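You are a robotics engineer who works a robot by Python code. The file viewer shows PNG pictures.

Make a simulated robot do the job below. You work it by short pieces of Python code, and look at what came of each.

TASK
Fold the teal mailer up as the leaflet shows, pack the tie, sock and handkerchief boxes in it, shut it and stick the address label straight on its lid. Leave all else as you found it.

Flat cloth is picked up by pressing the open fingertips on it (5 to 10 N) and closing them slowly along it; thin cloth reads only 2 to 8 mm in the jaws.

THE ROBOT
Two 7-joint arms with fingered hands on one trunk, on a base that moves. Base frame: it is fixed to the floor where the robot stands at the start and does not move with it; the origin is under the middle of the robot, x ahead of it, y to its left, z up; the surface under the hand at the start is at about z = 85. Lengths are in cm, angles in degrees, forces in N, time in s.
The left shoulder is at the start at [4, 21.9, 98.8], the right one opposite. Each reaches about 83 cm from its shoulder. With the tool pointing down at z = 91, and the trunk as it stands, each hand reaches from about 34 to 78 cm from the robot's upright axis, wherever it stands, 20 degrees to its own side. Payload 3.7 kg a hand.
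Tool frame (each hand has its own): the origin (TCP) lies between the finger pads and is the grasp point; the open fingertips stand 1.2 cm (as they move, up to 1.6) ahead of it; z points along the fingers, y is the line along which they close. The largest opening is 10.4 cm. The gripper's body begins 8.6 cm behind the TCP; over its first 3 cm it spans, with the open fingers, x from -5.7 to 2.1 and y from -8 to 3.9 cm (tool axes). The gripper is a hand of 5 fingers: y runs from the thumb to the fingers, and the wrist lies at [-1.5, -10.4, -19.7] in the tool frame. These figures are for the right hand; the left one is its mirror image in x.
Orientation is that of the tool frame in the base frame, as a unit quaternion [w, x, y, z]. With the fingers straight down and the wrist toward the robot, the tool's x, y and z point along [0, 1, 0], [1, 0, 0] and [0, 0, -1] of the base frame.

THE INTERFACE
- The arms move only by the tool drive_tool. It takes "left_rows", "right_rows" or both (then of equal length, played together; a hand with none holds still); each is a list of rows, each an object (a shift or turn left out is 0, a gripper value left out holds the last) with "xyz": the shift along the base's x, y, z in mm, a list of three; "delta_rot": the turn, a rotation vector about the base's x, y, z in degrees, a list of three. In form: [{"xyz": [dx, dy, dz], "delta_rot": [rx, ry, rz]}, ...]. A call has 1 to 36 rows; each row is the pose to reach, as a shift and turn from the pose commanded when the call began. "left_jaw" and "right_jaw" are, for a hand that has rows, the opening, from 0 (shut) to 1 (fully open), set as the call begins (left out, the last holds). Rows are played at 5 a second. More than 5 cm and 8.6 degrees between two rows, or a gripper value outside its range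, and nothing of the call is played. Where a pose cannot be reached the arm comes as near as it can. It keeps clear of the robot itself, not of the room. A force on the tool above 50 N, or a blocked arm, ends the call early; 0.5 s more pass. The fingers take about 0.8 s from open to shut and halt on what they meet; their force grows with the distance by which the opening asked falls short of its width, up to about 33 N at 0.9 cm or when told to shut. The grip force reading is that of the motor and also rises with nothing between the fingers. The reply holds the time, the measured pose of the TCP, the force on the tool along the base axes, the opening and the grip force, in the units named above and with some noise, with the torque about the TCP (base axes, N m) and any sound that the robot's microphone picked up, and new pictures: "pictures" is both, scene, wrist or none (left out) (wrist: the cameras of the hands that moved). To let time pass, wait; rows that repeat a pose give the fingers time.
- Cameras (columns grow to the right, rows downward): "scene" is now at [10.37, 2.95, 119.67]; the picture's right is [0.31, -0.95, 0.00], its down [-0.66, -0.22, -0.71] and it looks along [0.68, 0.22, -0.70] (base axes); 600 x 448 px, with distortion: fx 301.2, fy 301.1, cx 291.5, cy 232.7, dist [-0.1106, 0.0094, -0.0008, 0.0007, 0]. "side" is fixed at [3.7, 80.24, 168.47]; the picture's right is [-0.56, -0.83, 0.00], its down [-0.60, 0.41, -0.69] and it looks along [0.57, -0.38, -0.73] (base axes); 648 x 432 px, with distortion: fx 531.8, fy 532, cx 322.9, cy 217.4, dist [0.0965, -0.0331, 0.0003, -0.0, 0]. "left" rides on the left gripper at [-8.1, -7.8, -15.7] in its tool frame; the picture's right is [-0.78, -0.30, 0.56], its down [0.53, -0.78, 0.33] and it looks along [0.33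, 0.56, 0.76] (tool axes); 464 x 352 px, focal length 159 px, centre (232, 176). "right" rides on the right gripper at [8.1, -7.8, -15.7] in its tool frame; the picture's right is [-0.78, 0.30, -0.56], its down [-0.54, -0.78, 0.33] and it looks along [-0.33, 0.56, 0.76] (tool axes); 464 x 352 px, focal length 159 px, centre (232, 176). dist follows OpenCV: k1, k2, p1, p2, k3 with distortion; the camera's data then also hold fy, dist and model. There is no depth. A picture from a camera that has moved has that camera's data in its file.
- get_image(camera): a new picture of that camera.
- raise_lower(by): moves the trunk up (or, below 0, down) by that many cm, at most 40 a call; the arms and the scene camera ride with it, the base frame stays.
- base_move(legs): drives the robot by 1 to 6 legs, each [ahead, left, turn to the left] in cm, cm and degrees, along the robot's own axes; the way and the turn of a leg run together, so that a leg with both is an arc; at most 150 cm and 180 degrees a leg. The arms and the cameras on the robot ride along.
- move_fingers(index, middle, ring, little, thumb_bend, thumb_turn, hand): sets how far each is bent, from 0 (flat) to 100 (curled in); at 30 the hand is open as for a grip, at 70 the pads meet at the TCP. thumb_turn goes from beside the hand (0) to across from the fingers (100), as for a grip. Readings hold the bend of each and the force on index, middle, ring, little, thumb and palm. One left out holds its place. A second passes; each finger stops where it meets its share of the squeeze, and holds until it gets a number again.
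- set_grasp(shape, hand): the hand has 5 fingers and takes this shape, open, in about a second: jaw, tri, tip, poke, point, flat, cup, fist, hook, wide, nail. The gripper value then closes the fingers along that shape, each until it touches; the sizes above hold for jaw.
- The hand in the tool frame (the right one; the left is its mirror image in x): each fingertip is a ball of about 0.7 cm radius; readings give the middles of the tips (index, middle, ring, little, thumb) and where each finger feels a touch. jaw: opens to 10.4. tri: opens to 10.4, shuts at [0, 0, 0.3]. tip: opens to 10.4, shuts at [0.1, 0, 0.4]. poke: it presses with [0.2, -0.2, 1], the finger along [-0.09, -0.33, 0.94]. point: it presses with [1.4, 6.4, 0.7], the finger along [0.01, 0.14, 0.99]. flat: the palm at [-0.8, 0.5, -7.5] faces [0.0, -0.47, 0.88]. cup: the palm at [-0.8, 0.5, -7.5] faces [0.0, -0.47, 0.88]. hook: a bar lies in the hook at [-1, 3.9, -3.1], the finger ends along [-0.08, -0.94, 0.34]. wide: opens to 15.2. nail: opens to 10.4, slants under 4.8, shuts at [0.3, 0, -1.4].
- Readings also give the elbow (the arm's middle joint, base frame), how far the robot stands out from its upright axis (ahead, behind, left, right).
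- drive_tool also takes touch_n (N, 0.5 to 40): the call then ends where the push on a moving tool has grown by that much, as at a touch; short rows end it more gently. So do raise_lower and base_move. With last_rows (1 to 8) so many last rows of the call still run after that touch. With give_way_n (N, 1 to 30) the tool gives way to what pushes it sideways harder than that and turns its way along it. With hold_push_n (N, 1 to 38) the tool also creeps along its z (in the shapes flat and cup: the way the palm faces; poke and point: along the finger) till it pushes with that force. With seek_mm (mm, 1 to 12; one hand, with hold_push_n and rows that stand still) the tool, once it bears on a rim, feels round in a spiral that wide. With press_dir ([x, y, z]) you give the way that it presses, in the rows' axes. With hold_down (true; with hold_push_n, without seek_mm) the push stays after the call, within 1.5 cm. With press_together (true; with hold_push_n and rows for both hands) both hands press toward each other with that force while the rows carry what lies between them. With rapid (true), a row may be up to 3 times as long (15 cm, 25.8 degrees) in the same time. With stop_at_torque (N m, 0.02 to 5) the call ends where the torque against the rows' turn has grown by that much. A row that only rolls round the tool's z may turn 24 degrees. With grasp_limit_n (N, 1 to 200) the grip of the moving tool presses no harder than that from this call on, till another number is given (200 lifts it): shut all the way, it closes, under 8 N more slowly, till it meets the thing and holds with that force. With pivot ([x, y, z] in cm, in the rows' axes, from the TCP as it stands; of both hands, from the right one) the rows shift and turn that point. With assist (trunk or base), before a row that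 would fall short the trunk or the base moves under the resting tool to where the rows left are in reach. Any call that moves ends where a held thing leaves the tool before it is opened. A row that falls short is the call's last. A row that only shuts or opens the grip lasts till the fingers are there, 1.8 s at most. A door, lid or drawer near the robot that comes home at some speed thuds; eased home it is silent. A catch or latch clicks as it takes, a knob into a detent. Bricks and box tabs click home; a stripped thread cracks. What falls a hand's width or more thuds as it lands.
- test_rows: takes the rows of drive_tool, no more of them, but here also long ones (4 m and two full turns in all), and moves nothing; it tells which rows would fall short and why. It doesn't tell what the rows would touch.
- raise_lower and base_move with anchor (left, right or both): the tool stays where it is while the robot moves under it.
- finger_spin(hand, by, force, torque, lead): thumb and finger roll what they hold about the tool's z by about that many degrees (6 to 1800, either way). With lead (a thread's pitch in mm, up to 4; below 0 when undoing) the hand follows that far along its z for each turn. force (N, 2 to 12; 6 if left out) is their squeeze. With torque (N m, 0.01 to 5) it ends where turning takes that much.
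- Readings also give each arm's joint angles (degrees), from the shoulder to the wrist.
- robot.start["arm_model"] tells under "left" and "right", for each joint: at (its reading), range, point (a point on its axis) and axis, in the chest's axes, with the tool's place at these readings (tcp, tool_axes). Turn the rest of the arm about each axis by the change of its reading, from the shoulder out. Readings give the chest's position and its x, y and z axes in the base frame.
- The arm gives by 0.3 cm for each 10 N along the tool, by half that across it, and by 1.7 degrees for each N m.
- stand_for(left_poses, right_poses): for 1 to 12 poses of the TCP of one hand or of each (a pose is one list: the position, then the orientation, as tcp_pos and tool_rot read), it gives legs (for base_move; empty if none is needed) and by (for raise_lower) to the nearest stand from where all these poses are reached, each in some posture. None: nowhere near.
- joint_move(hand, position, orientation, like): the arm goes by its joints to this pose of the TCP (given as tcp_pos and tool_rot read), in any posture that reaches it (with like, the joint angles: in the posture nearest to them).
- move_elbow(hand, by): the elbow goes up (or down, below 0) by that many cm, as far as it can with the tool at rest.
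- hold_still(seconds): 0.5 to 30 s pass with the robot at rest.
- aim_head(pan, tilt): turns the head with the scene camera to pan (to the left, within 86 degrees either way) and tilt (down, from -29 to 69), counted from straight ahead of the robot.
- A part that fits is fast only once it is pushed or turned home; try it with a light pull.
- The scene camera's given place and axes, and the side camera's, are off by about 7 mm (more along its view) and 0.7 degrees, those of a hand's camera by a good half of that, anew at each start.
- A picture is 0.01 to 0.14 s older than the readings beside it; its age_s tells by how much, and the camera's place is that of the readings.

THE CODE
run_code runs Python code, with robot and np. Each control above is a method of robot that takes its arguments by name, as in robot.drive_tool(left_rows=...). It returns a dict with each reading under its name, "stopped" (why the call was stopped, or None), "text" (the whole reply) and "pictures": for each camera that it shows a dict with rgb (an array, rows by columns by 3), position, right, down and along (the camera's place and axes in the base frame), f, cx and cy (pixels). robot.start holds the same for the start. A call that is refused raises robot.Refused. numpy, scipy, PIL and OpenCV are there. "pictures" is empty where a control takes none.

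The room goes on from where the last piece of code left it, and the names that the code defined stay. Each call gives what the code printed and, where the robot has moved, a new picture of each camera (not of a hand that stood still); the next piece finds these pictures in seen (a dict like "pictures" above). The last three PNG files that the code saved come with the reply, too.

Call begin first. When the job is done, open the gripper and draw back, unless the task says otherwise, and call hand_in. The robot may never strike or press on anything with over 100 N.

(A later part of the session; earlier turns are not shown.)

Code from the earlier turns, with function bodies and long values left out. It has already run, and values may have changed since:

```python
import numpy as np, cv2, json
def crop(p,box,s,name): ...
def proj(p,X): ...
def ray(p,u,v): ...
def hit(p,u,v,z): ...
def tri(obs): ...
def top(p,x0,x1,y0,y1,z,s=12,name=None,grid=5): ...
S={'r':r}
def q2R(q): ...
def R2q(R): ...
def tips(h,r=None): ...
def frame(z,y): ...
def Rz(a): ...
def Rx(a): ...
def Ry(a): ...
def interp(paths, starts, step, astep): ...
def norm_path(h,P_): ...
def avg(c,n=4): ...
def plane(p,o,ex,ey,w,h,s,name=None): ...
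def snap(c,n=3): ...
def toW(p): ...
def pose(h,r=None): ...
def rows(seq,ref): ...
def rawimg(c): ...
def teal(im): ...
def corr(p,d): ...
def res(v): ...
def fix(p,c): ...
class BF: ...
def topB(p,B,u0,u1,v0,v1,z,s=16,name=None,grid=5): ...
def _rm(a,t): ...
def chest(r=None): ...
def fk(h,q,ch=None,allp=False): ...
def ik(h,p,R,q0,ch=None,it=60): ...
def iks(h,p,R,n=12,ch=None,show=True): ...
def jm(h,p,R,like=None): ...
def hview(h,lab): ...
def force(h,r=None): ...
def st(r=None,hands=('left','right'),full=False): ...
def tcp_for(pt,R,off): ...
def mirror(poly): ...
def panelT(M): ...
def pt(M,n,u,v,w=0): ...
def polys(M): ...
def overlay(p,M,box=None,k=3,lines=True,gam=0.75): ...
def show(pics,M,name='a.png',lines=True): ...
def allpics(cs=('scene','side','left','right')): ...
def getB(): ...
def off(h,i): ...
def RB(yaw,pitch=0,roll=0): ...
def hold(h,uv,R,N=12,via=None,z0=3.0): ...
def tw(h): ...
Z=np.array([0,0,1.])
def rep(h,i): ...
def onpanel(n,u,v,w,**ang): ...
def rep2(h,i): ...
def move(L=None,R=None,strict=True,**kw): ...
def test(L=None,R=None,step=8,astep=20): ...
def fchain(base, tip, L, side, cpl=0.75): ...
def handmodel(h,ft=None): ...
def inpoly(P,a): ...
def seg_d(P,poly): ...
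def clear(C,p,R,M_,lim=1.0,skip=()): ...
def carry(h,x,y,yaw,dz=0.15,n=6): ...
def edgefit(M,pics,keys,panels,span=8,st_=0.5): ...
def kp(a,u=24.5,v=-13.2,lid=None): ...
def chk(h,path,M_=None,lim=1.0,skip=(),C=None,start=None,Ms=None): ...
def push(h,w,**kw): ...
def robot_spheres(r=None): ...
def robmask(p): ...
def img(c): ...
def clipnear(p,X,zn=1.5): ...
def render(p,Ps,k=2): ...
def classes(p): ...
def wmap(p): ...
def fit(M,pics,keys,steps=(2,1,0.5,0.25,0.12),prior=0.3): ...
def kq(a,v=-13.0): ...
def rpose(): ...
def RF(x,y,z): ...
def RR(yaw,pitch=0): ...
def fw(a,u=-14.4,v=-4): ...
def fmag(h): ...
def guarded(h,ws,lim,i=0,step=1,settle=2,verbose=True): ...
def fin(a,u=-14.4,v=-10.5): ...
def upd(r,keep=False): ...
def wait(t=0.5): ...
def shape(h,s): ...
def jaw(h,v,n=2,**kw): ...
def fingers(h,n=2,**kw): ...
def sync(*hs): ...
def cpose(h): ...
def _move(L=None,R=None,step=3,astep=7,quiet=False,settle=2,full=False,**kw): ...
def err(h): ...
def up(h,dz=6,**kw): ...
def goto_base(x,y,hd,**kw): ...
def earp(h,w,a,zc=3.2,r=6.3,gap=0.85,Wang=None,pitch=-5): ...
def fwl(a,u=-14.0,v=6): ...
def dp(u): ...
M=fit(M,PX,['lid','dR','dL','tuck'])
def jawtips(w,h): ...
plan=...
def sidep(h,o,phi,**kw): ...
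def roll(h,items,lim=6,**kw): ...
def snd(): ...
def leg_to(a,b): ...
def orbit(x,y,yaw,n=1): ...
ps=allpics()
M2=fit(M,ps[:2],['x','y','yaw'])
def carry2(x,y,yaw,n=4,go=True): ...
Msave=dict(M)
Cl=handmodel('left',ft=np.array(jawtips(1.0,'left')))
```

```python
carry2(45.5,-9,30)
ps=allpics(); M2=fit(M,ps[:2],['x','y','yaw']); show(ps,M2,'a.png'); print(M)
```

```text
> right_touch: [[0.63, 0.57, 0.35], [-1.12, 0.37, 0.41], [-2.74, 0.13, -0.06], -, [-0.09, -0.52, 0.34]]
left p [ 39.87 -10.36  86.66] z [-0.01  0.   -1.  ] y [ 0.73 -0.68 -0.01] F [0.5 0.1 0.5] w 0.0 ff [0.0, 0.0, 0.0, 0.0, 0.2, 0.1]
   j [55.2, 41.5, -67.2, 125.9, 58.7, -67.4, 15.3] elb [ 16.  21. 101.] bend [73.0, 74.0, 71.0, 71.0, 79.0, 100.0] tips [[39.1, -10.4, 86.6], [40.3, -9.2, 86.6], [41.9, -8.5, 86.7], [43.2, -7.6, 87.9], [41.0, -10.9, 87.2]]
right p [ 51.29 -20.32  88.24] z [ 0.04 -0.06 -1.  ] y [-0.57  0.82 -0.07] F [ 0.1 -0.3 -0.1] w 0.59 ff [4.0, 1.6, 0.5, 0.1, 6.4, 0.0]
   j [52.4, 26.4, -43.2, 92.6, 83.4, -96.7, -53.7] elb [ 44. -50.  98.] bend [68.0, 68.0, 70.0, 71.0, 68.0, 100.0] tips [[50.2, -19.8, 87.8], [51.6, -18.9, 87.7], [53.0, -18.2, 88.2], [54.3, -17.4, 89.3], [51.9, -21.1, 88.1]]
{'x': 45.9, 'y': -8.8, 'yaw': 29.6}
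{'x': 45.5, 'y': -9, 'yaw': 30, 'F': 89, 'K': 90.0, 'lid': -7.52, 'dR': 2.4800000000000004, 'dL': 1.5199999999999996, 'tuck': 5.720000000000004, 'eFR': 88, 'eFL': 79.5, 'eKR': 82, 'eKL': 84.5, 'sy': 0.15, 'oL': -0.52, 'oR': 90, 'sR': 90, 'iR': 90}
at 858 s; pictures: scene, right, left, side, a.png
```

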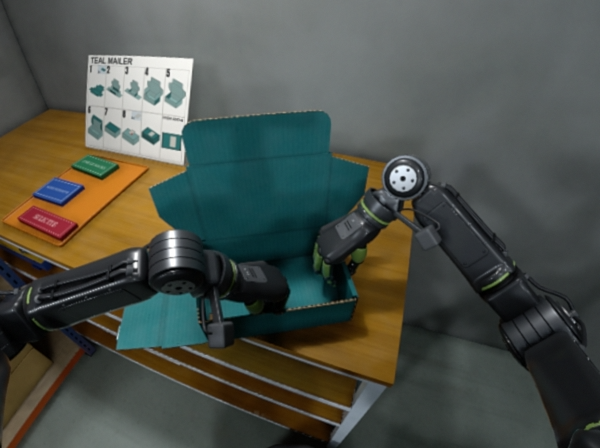

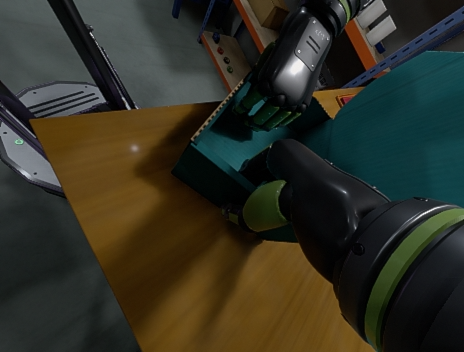

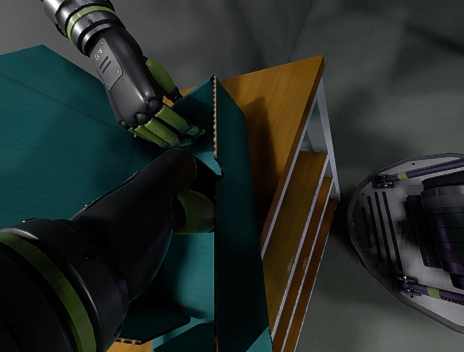

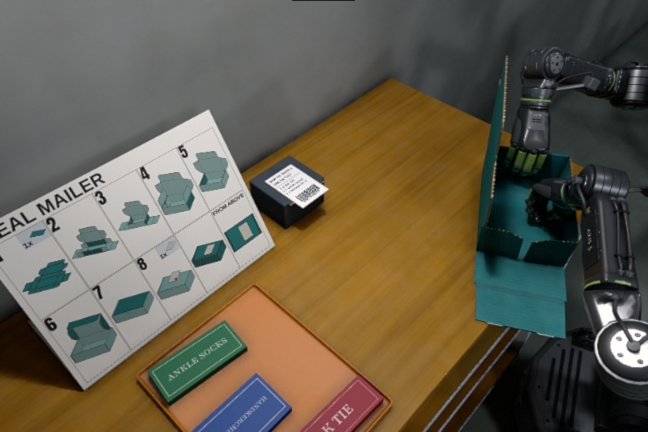

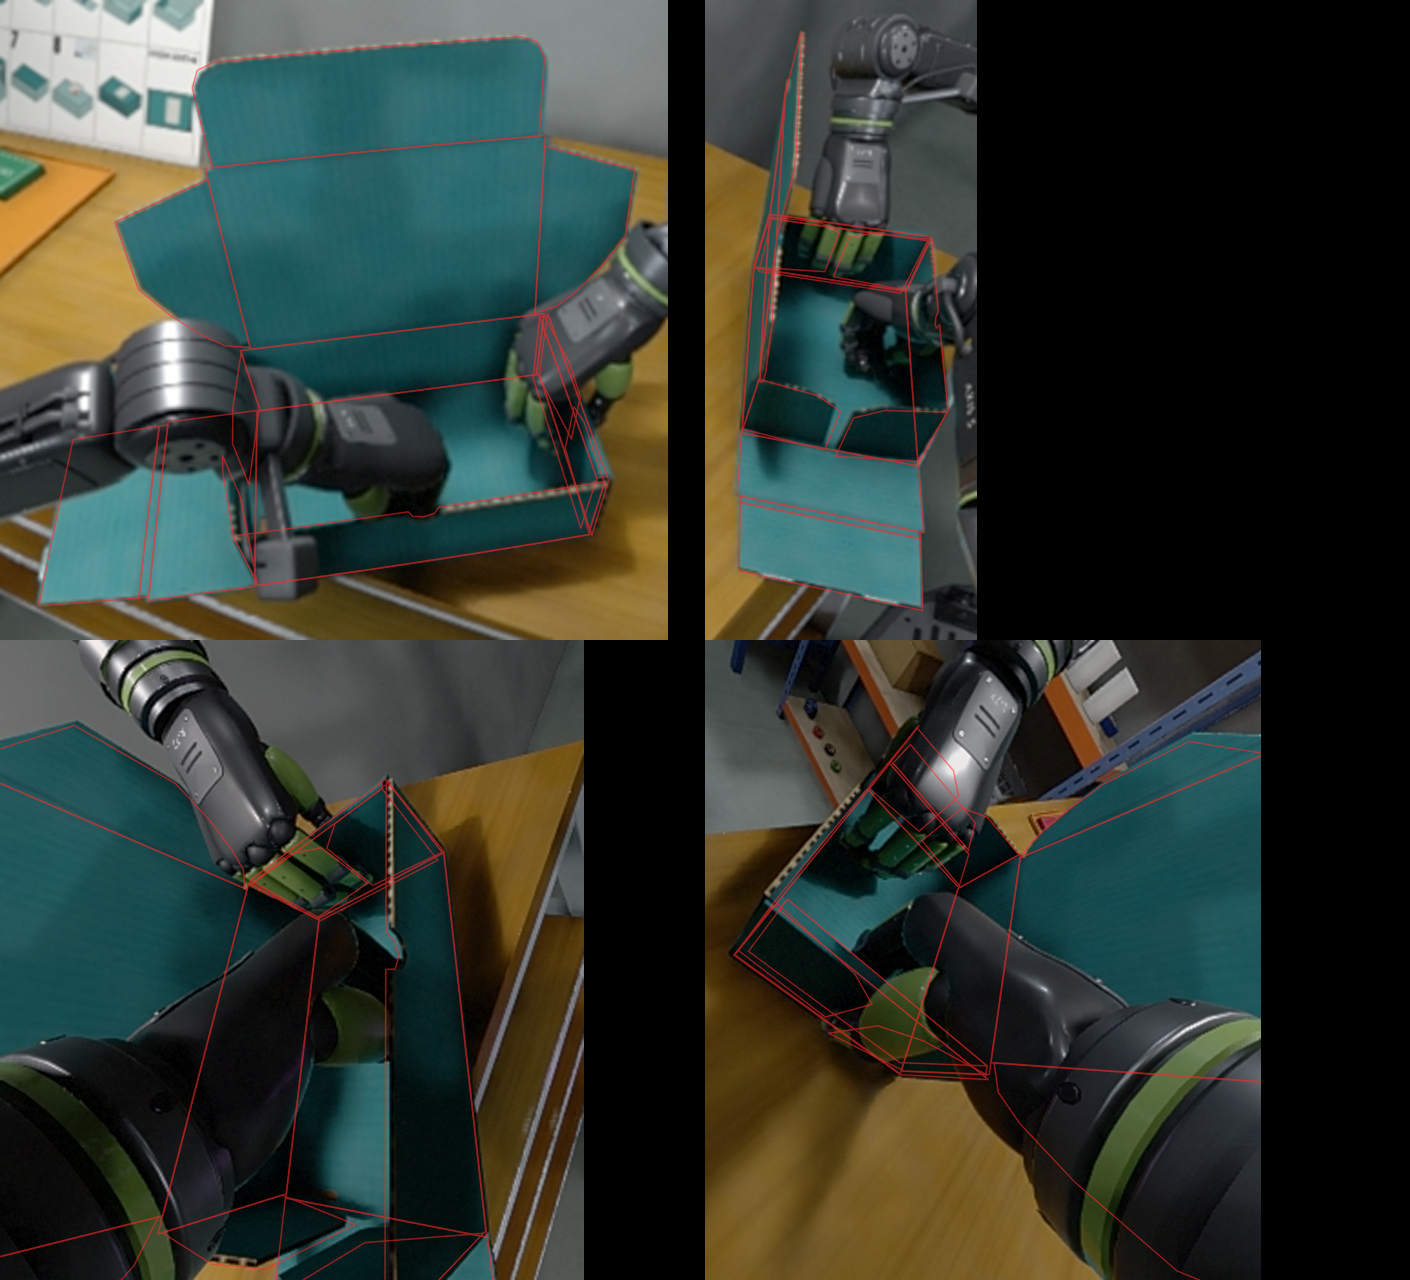

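```python
M.update(M2); B=getB(); uB=Rz(M['yaw']).apply([1,0,0]); vB=Rz(M['yaw']).apply([0,1,0])
jaw('right',0.4,4); S['wright']=0.4
pl,Rl=cpose('left'); pr,Rr=cpose('right')
pathL=[(pl+uB*2,Rl),(pl+uB*2+Z*12,Rl),(pl+uB*2+Z*14+vB*14,RB(-78))]
pathR=[(pr+Z*0.5,Rr),(pr+Z*10,Rr),(pr+Z*12-uB*1,RB(78))]
chk('left',pathL,lim=0.6); chk('right',pathR,lim=0.6)
assert test(L=pathL,R=pathR)
move(L=pathL,R=pathR,step=2,full=True)
goto_base(5.0,-26.0,25.6); sync('left'); sync('right')
ps=allpics(); M2=fit(M,ps,['x','y','yaw','F','K','lid','tuck','dL','dR','oL','sx','sy']); M2=edgefit(M2,ps,['eFL','eKL','F','K'],['eFL','eKL','F','K']); show(ps,M2,'a.png')
```

```text
seg 0 {'index/base': 0.5, 'thumb/F': 0.6}
left p [ 34.78   2.83 100.55] z [ 0.    0.01 -1.  ] y [ 0.66 -0.75 -0.  ] F [-0.2 -0.   0.2] w 0.0 ff [0.0, 0.0, 0.0, 0.0, 0.0, 0.0]
   j [64.2, 65.6, -46.1, 126.5, 99.3, -75.9, -9.4] elb [  6.  27. 109.] bend [73.0, 74.0, 71.0, 71.0, 79.0, 100.0] tips [[34.0, 2.8, 100.4], [35.3, 3.9, 100.5], [37.1, 4.4, 100.5], [38.4, 5.3, 101.8], [35.8, 2.1, 101.1]]
right p [ 50.34 -20.67 100.32] z [-0.  0. -1.] y [-0.3   0.95  0.  ] F [-0.2  0.1  0. ] w 4.13 ff [0.1, 0.1, 0.0, 0.0, 0.0, 0.0]
   j [64.2, 33.5, -42.1, 102.7, 92.5, -92.7, -27.3] elb [ 46. -53. 104.] bend [54.0, 54.0, 55.0, 54.0, 55.0, 100.0] tips [[48.9, -18.2, 99.9], [50.6, -17.7, 99.9], [52.1, -17.2, 100.4], [53.5, -16.4, 101.6], [51.2, -23.4, 100.0]]
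base [  5.1 -25.8  25.6] None chest z 114.23
{'x': 45.9, 'y': -8.9, 'yaw': 29.4, 'F': 92.0, 'K': 90.0, 'lid': -7.5, 'tuck': 6.7, 'dL': -2.5, 'dR': -2.0, 'oL': -0.5, 'sx': -0.1, 'sy': 0.1}
edge {'eFL': 83.0, 'eKL': 86.5, 'F': 89.5, 'K': 83.0}
at 868 s; pictures: scene, right, left, side, a.png
```

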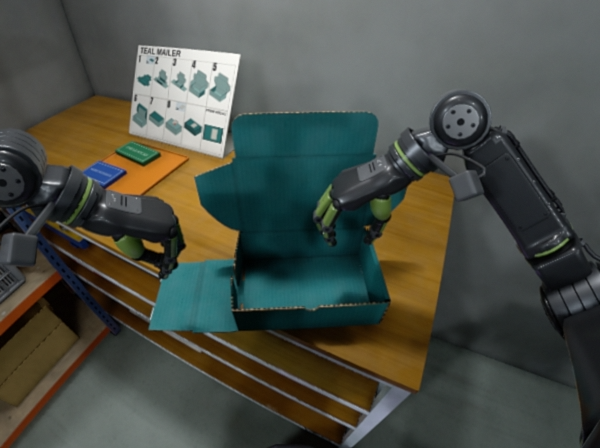

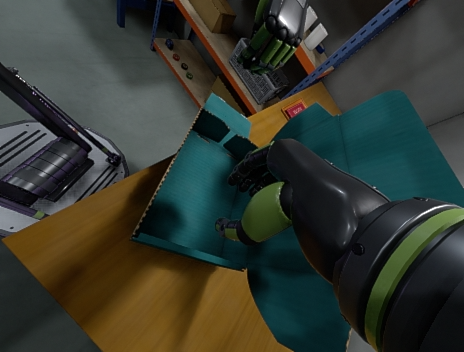

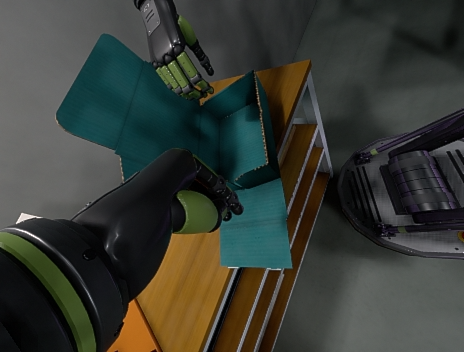

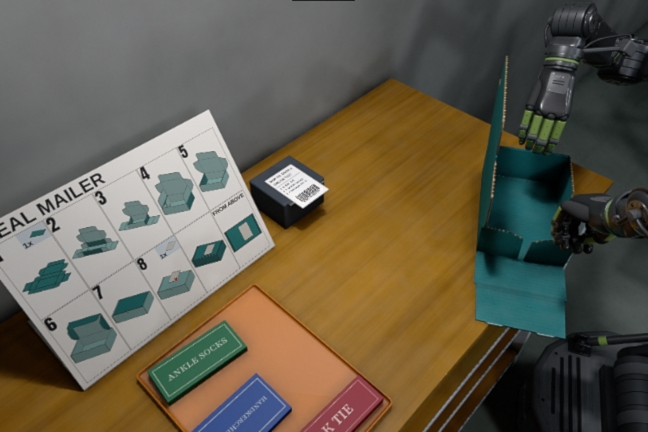

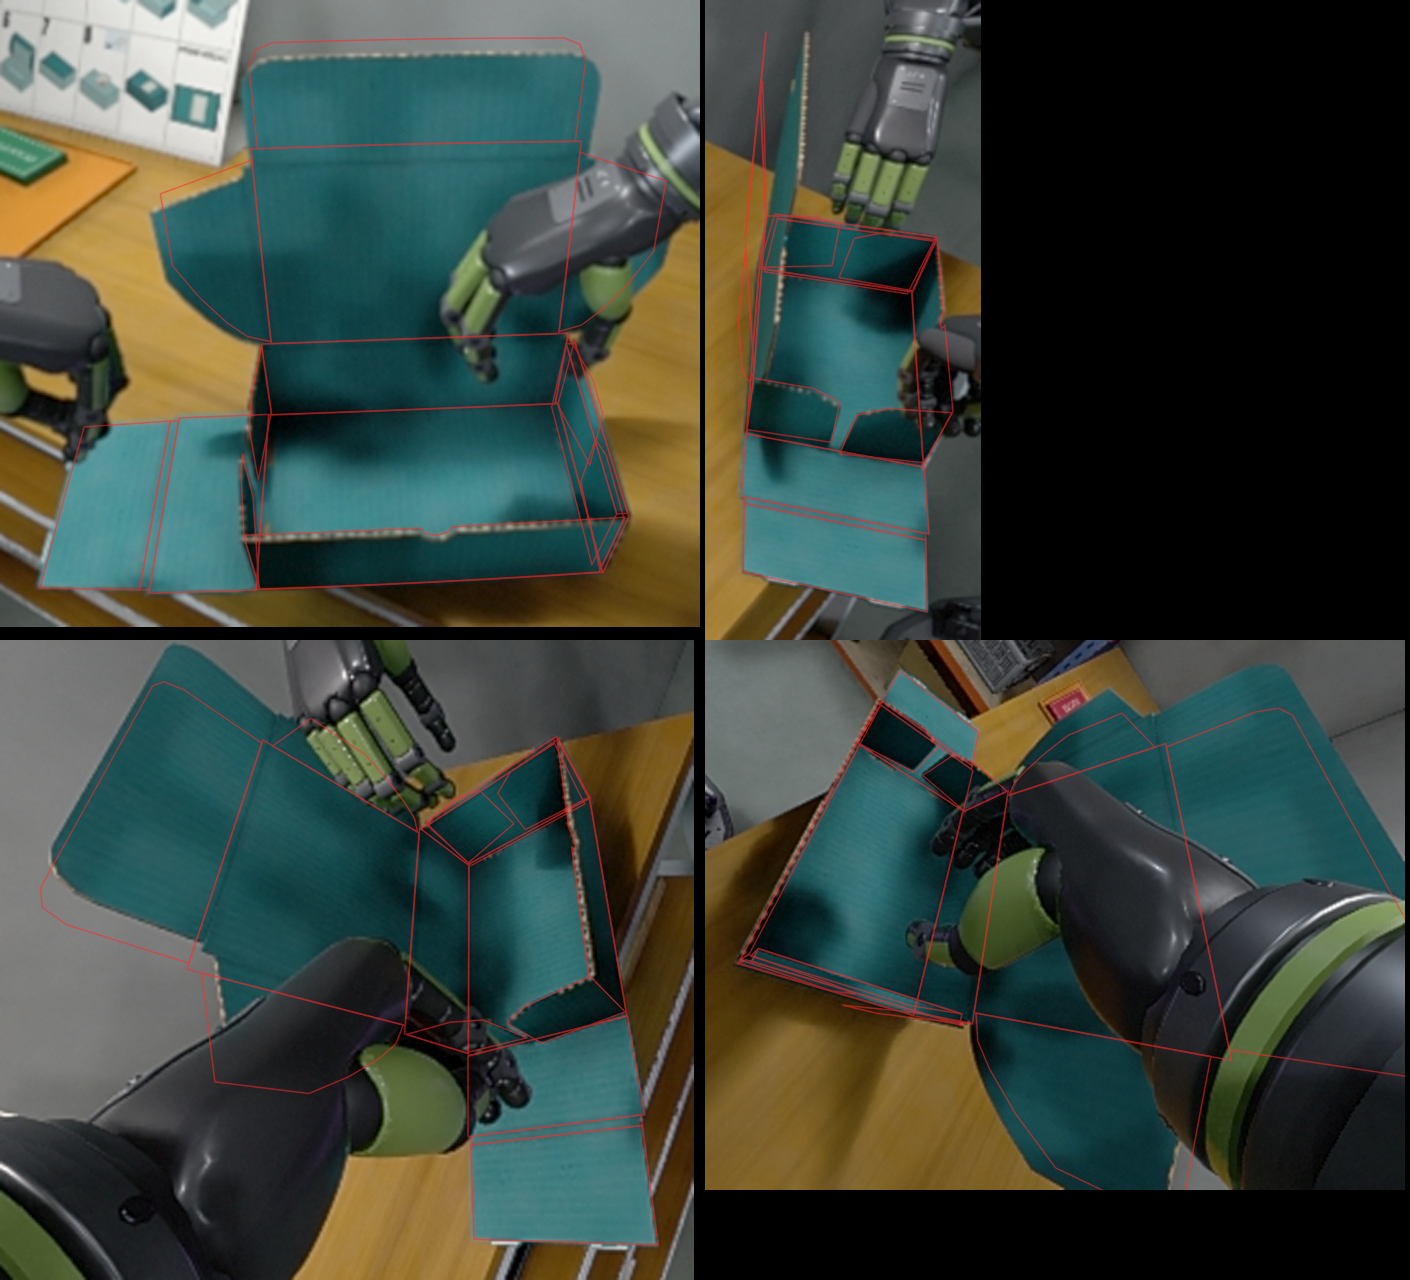

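```python
M.update(M2); M.update(K=89,lid=-6.5,oL=0); B=getB(); uB=Rz(M['yaw']).apply([1,0,0]); vB=Rz(M['yaw']).apply([0,1,0])
jaw('right',0.0,5); print(S['r']['right_bend'])
R_=RB(78); o_=off('right',0)
via=[(tcp_for(B(-1,-2.5,14),R_,o_),R_)]
chk('right',via+[(tcp_for(B(-1,-2.5,1.2),R_,o_),R_)],lim=1.0)
assert test(R=via+[(tcp_for(B(-1,-2.5,0.3),R_,o_),R_)])
hold('right',(-1,-2.5),R_,N=18,via=via)
jaw('left',1.0,5); S['wleft']=1.0
(p0,R0),w,ang=sidep('left',-14,0)
pl,Rl=cpose('left')
appr=[(p0+vB*7+Z*17,R0),(p0+vB*7,R0),(p0,R0)]
chk('left',appr,lim=2.0)
rest=[sidep('left',o,ph)[0] for o,ph in plan[1:]]
print(test(L=appr+rest,step=12,astep=30))
print(pl,p0,R0.apply([0,0,1]),R0.apply([-1.5*-1,-10.4,-19.7])+p0)
```

```text
[71.0, 71.0, 71.0, 71.0, 74.0, 100.0]
  seg 1 {'index/base': 0.2, 'middle/base': 0.2, 'ring/base': 0.5, 'thumb/base': 0.7, 'middle/table': 0.4}
  > right_still pressing with: 18
right p [ 46.88 -11.37  86.27] z [ 0.    0.01 -1.  ] y [-0.3   0.95  0.01] F [-0.6 -1.  17.2] w 0.01 ff [0.1, 0.1, 0.0, 0.1, 0.0, 0.1]
   j [49.2, 31.6, -50.3, 102.7, 75.5, -76.0, -27.6] elb [ 44. -48.  97.] bend [72.0, 71.0, 71.0, 71.0, 74.0, 100.0] tips [[46.3, -11.6, 86.1], [47.9, -10.5, 86.1], [49.4, -10.2, 86.3], [50.9, -9.7, 87.6], [46.9, -10.7, 86.5]]
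  seg 2 {'middle/iL': 1.0, 'ring/iL': 1.9}
True
[ 30.03   6.43 100.58] [29.   15.36 76.12] [ 0.66 -0.52 -0.54] [12.6  30.37 78.12]
at 885 s; pictures: scene, right, left, side
```

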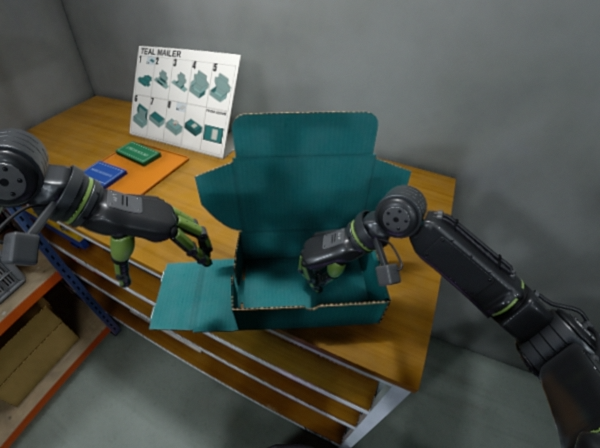

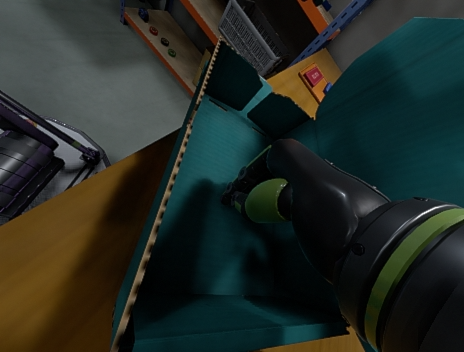

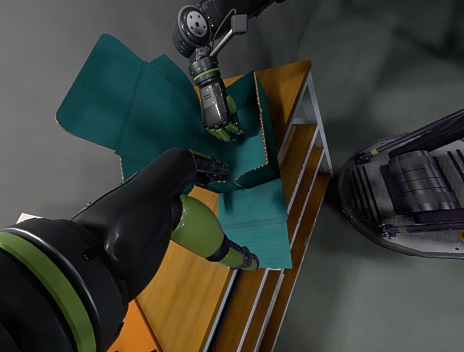

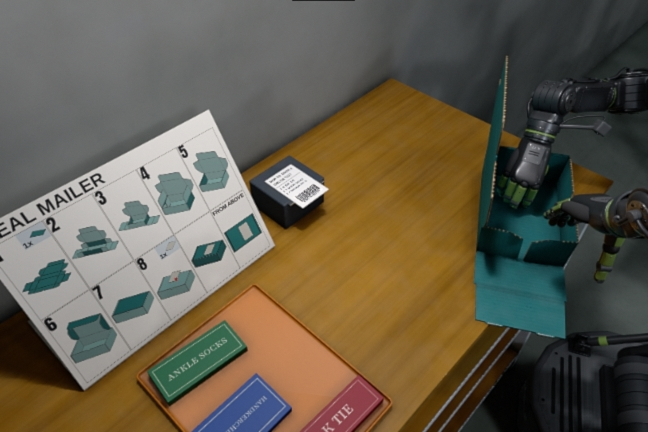

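```python
move(L=appr[:2],step=3,full=True)
move(L=appr[2],step=1,touch_n=3,full=True)
ps=allpics(); show(ps,M,'a.png',lines=False)
```

```text
> right_still pressing with: 18
left p [25.47 21.43 76.1 ] z [ 0.66 -0.52 -0.54] y [ 0.42 -0.34  0.84] F [ 0.4 -0.2 -0.5] w 9.73 ff [0.1, 0.0, 0.0, 0.0, 0.1, 0.1]
   j [3.5, 33.5, 14.3, 56.7, 125.8, -95.2, -106.8] elb [-5. 13. 88.] bend [30.0, 30.0, 30.0, 30.0, 35.0, 97.0] tips [[27.7, 18.8, 80.9], [28.9, 20.0, 80.9], [29.6, 21.7, 81.1], [29.3, 24.0, 82.0], [23.1, 23.3, 71.1]]
  > right_still pressing with: 18
left p [28.86 15.27 76.14] z [ 0.66 -0.52 -0.54] y [ 0.42 -0.34  0.84] F [0.4 0.6 0. ] w 9.73 ff [0.0, 0.0, 0.1, 0.1, 0.0, 0.1]
   j [-1.9, 27.9, 12.2, 71.2, 123.8, -85.0, -103.2] elb [-6. 10. 86.] bend [30.0, 30.0, 30.0, 30.0, 35.0, 97.0] tips [[31.1, 12.7, 80.9], [32.3, 13.8, 80.9], [33.0, 15.5, 81.1], [32.7, 17.8, 82.0], [26.5, 17.2, 71.2]]
at 897 s; pictures: scene, left, side, a.png
```

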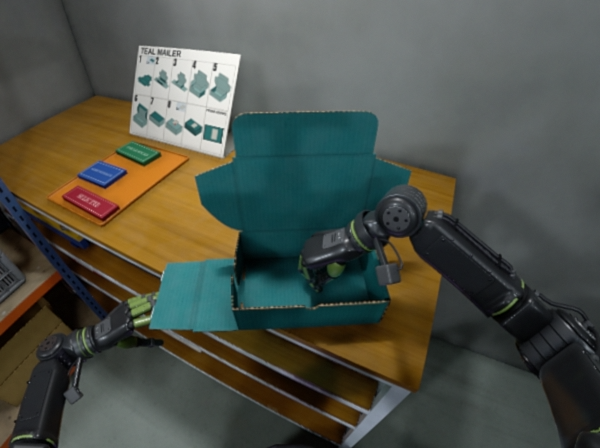

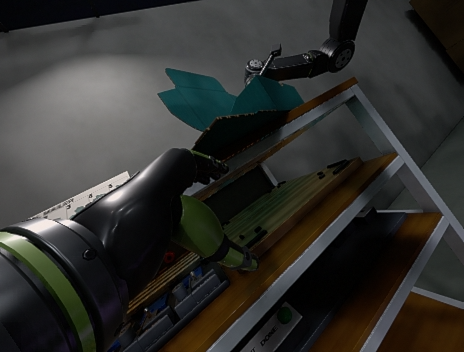

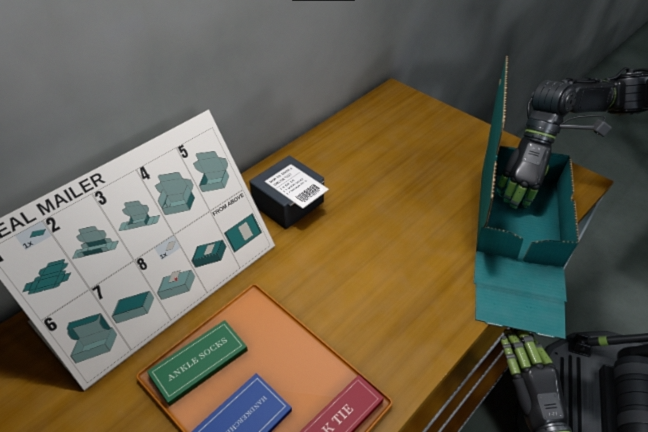

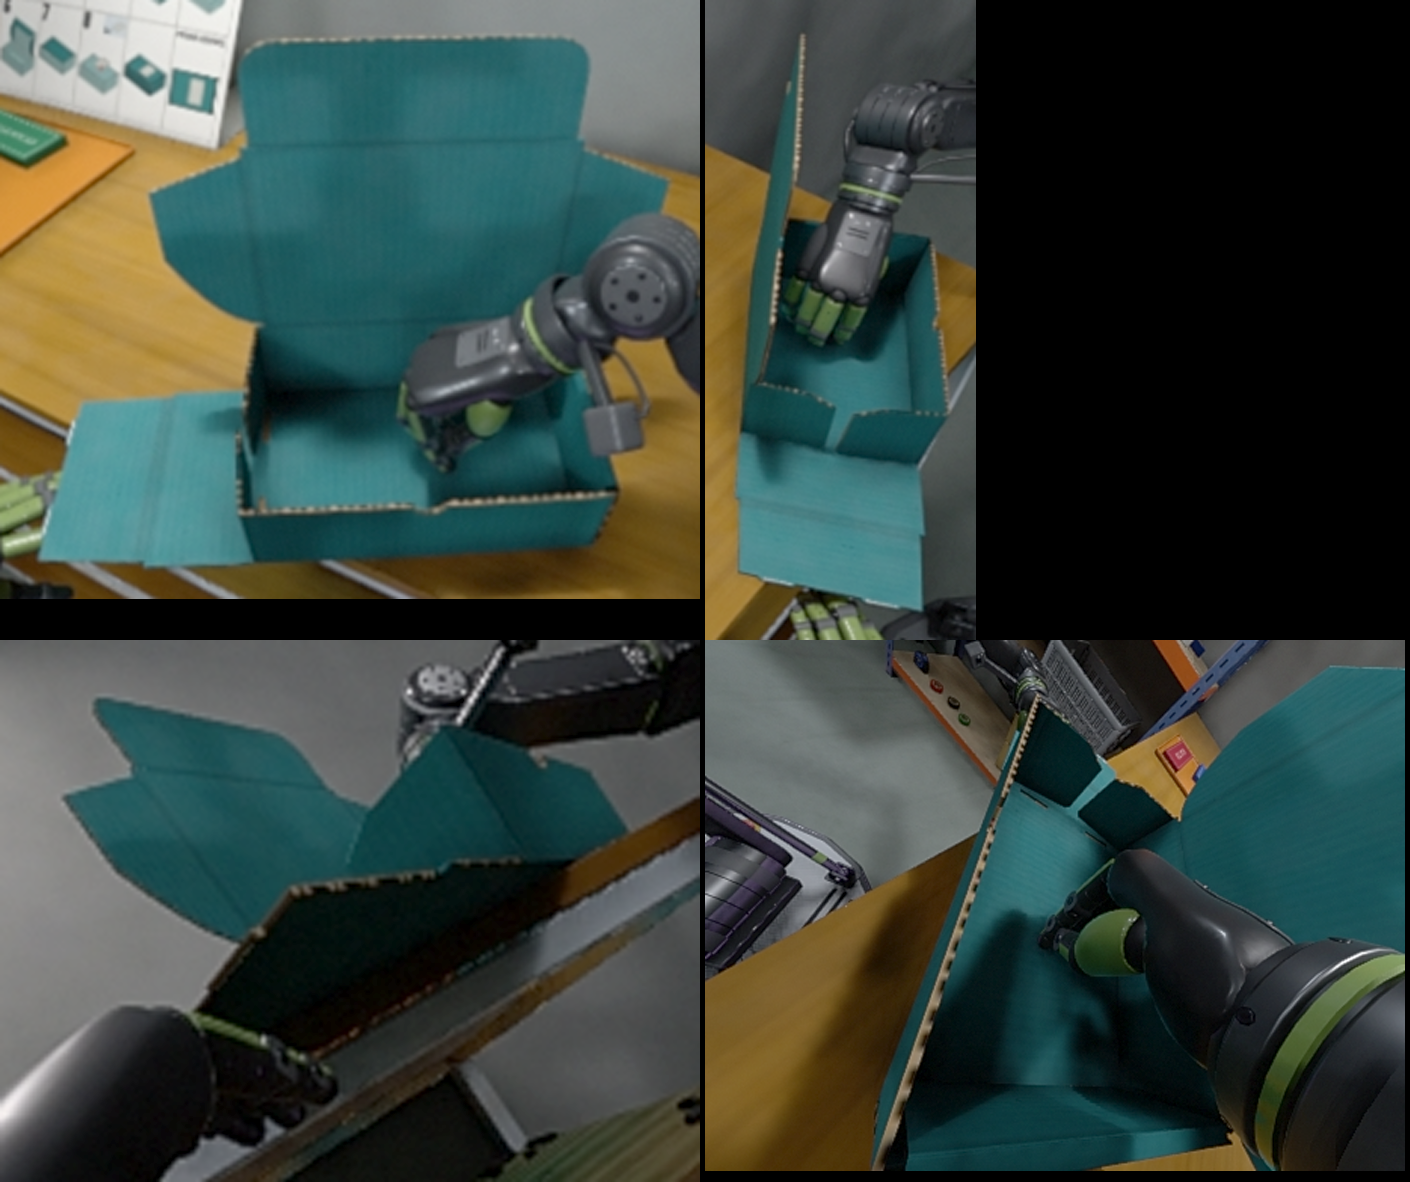

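```python
ok=roll('left',plan[1:9],lim=7)
ps=allpics(); show(ps,M,'a.png',lines=True)
```

```text
(0, 0) w 9.63 [-0.83 27.34 -0.66] F [ 0.3  0.3 -0.3] [0.0, 0.3, 0.0, 0.1, 0.0, 0.0] None []
(15, 12) w 9.66 [-0.59 26.65  4.2 ] F [ 0.5 -0.  -0.6] [0.0, 0.7, 0.0, 0.1, 0.0, 0.0] None []
(30, 22) w 9.72 [-0.51 24.46  8.25] F [-0.2  0.7 -0.6] [0.3, 0.7, 0.0, 0.1, 0.1, 0.0] None []
(45, 24) w 9.66 [-0.63 21.68 11.23] F [ 0.3  0.6 -1. ] [0.9, 0.0, 0.0, 0.0, 0.1, 0.0] None []
(60, 25) w 9.4 [-0.43 18.32 12.98] F [ 0.3  0.4 -0.3] [0.9, 0.0, 0.0, 0.0, 0.0, 0.0] None []
(75, 25) w 9.73 [-0.56 14.79 13.91] F [0.4 1.1 0.2] [0.0, 0.8, 0.1, 0.0, 0.0, 0.0] None []
(89, 25) w 9.68 [-0.44 11.4  14.05] F [0.  1.5 0.1] [0.0, 1.2, 0.1, 0.0, 0.0, 0.1] None []
(90, 40) w 9.43 [-0.3   9.74 13.43] F [-0.6  2.4  0.6] [0.0, 2.1, 0.1, 0.1, 0.0, 0.0] None []
at 915 s; pictures: scene, left, side, a.png
```

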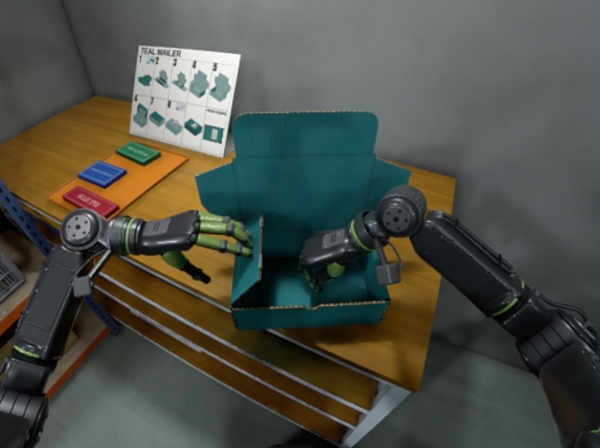

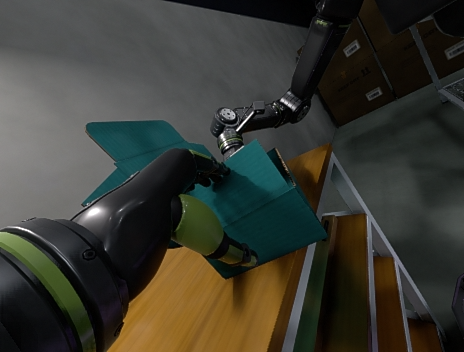

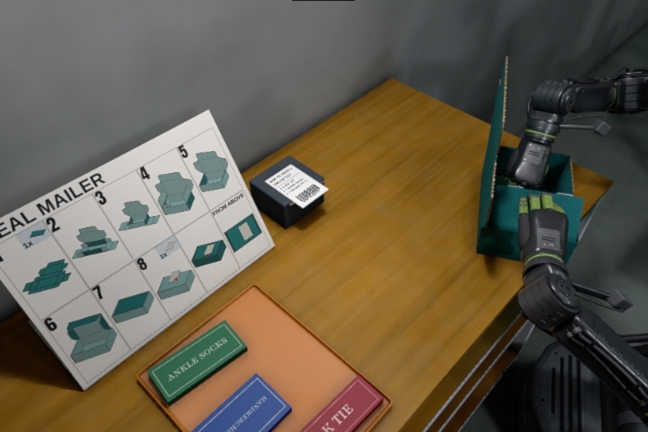

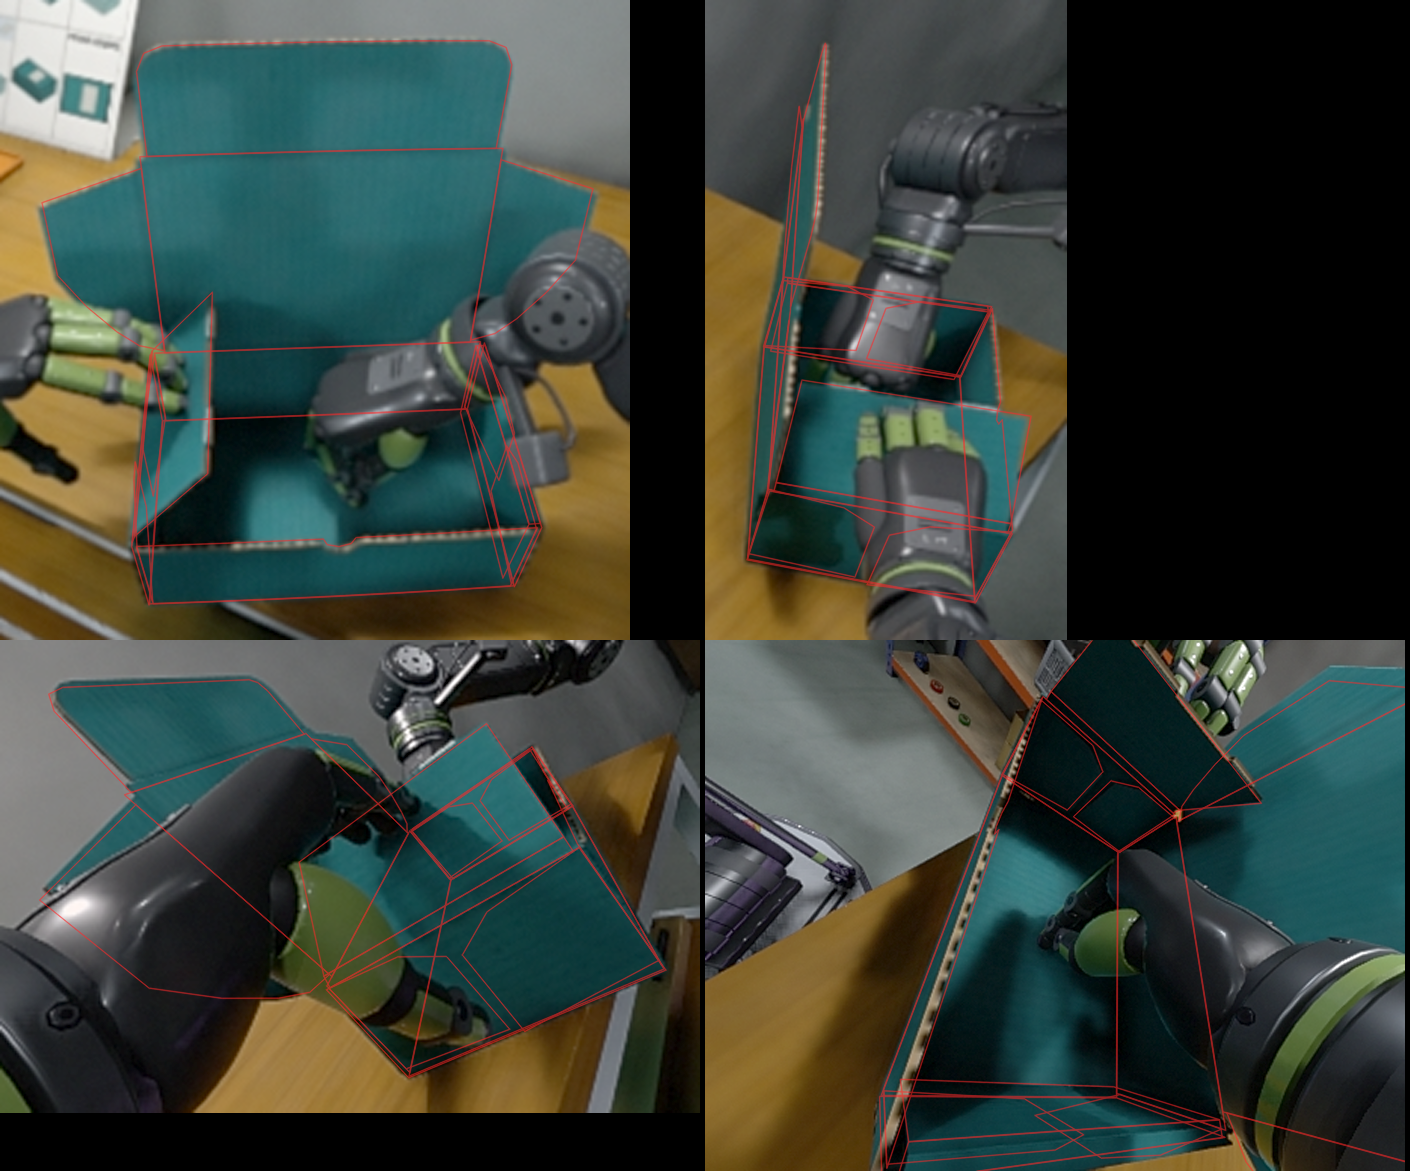

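```python
ok=roll('left',plan[9:19],lim=7)
ps=allpics(); show(ps,M,'a.png',lines=False)
```

```text
(90, 55) w 8.8 [-0.37  8.74 12.6 ] F [-0.3  1.2  1.4] [0.0, 1.7, 0.0, 0.0, 0.0, 0.0] None []
(90, 70) w 7.93 [-0.33  7.29 11.25] F [-0.   2.   1.5] [0.1, 1.5, 0.0, 0.0, 0.0, 0.0] None []
(90, 82) w 7.37 [-0.26  7.03 10.23] F [0.1 1.4 1.7] [0.1, 1.6, 0.0, 0.1, 0.0, 0.0] None []
(90, 92) w 7.17 [-0.38  6.76  9.17] F [-0.   0.7  1.5] [0.2, 1.2, 0.0, 0.0, 0.1, 0.0] None []
(90, 105) w 6.54 [-0.21  6.52  7.89] F [-0.6  0.2  1.8] [0.5, 1.2, 0.1, 0.0, 0.0, 0.1] None []
(90, 118) w 5.55 [-0.15  6.93  6.66] F [0.1 0.8 1.8] [0.8, 0.7, 0.4, 0.0, 2.3, 0.0] None []
(90, 130) w 4.72 [-0.35  7.31  5.36] F [-0.   1.7  3.5] [0.9, 0.5, 0.6, 0.0, 2.2, 0.1] None []
(90, 142) w 4.32 [-0.3   8.03  4.42] F [0.1 0.9 3. ] [1.0, 0.7, 0.3, 0.0, 1.9, 0.0] None []
(90, 154) w 3.11 [-0.45  9.14  3.71] F [0.8 4.5 3.7] [1.3, 0.5, 0.0, 0.0, 3.9, 0.0] None []
(90, 166) w 2.64 [-0.26  9.77  3.1 ] F [-0.4  2.   4.9] [3.1, 1.2, 0.3, 0.0, 4.0, 0.0] None []
at 928 s; pictures: scene, left, side, a.png
```

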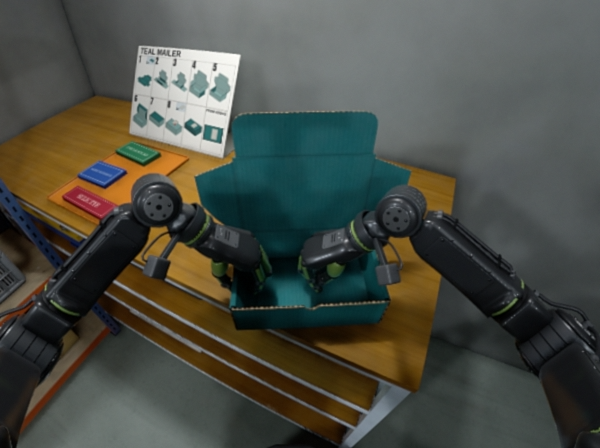

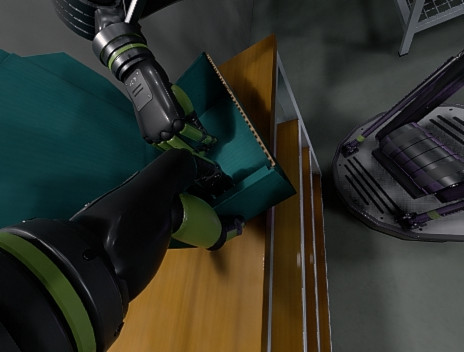

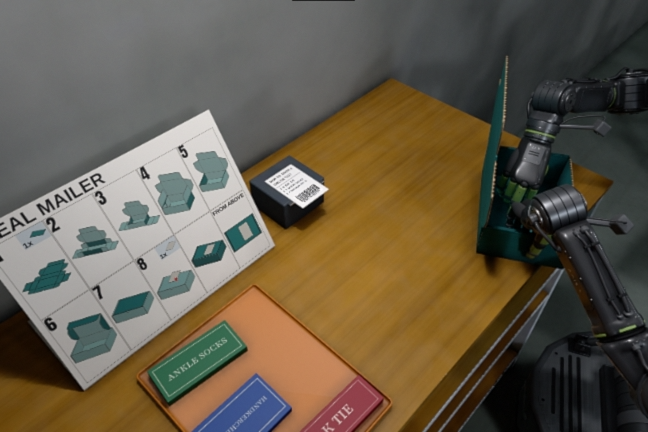

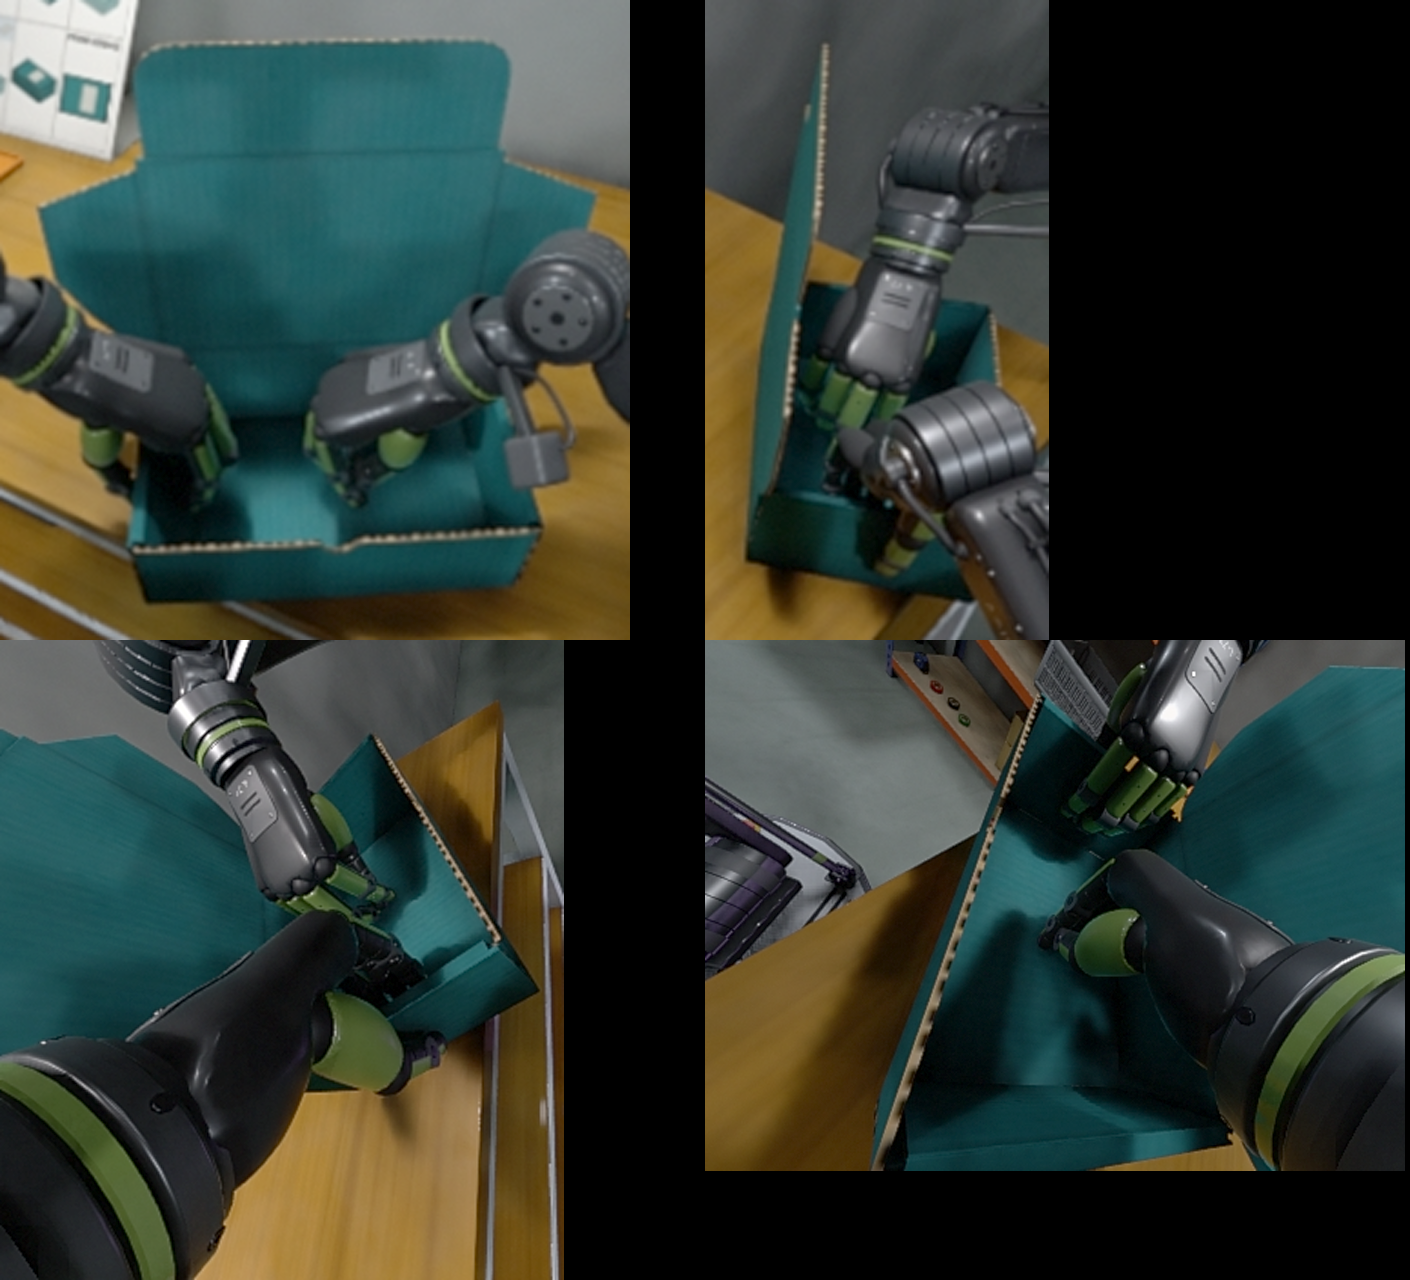

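```python
ok=roll('left',[(90,173)],lim=20)
if not snd():
  for w in (0.12,0.06):
    jaw('left',w,3); S['wleft']=w
    print(w,S['r']['left_grip_width'],S['r']['left_finger forces'],force('left').round(1),snd())
    if snd(): break
crop(img('right'),(150,20,330,160),5,'a.png')
```

```text
(90, 173) w 2.26 [-0.5   9.99  3.12] F [-0.4 -0.7  8.4] [9.4, 4.0, 1.9, 0.1, 12.4, 0.1] None []
0.12 1.79 [12.0, 5.5, 2.0, 0.0, 23.0, 0.1] [-1.4  1.   8.1] []
0.06 1.27 [11.0, 5.7, 1.6, 0.0, 24.9, 0.0] [-3.9  4.6  6.3] []
at 932 s; pictures: scene, left, side, a.png
```

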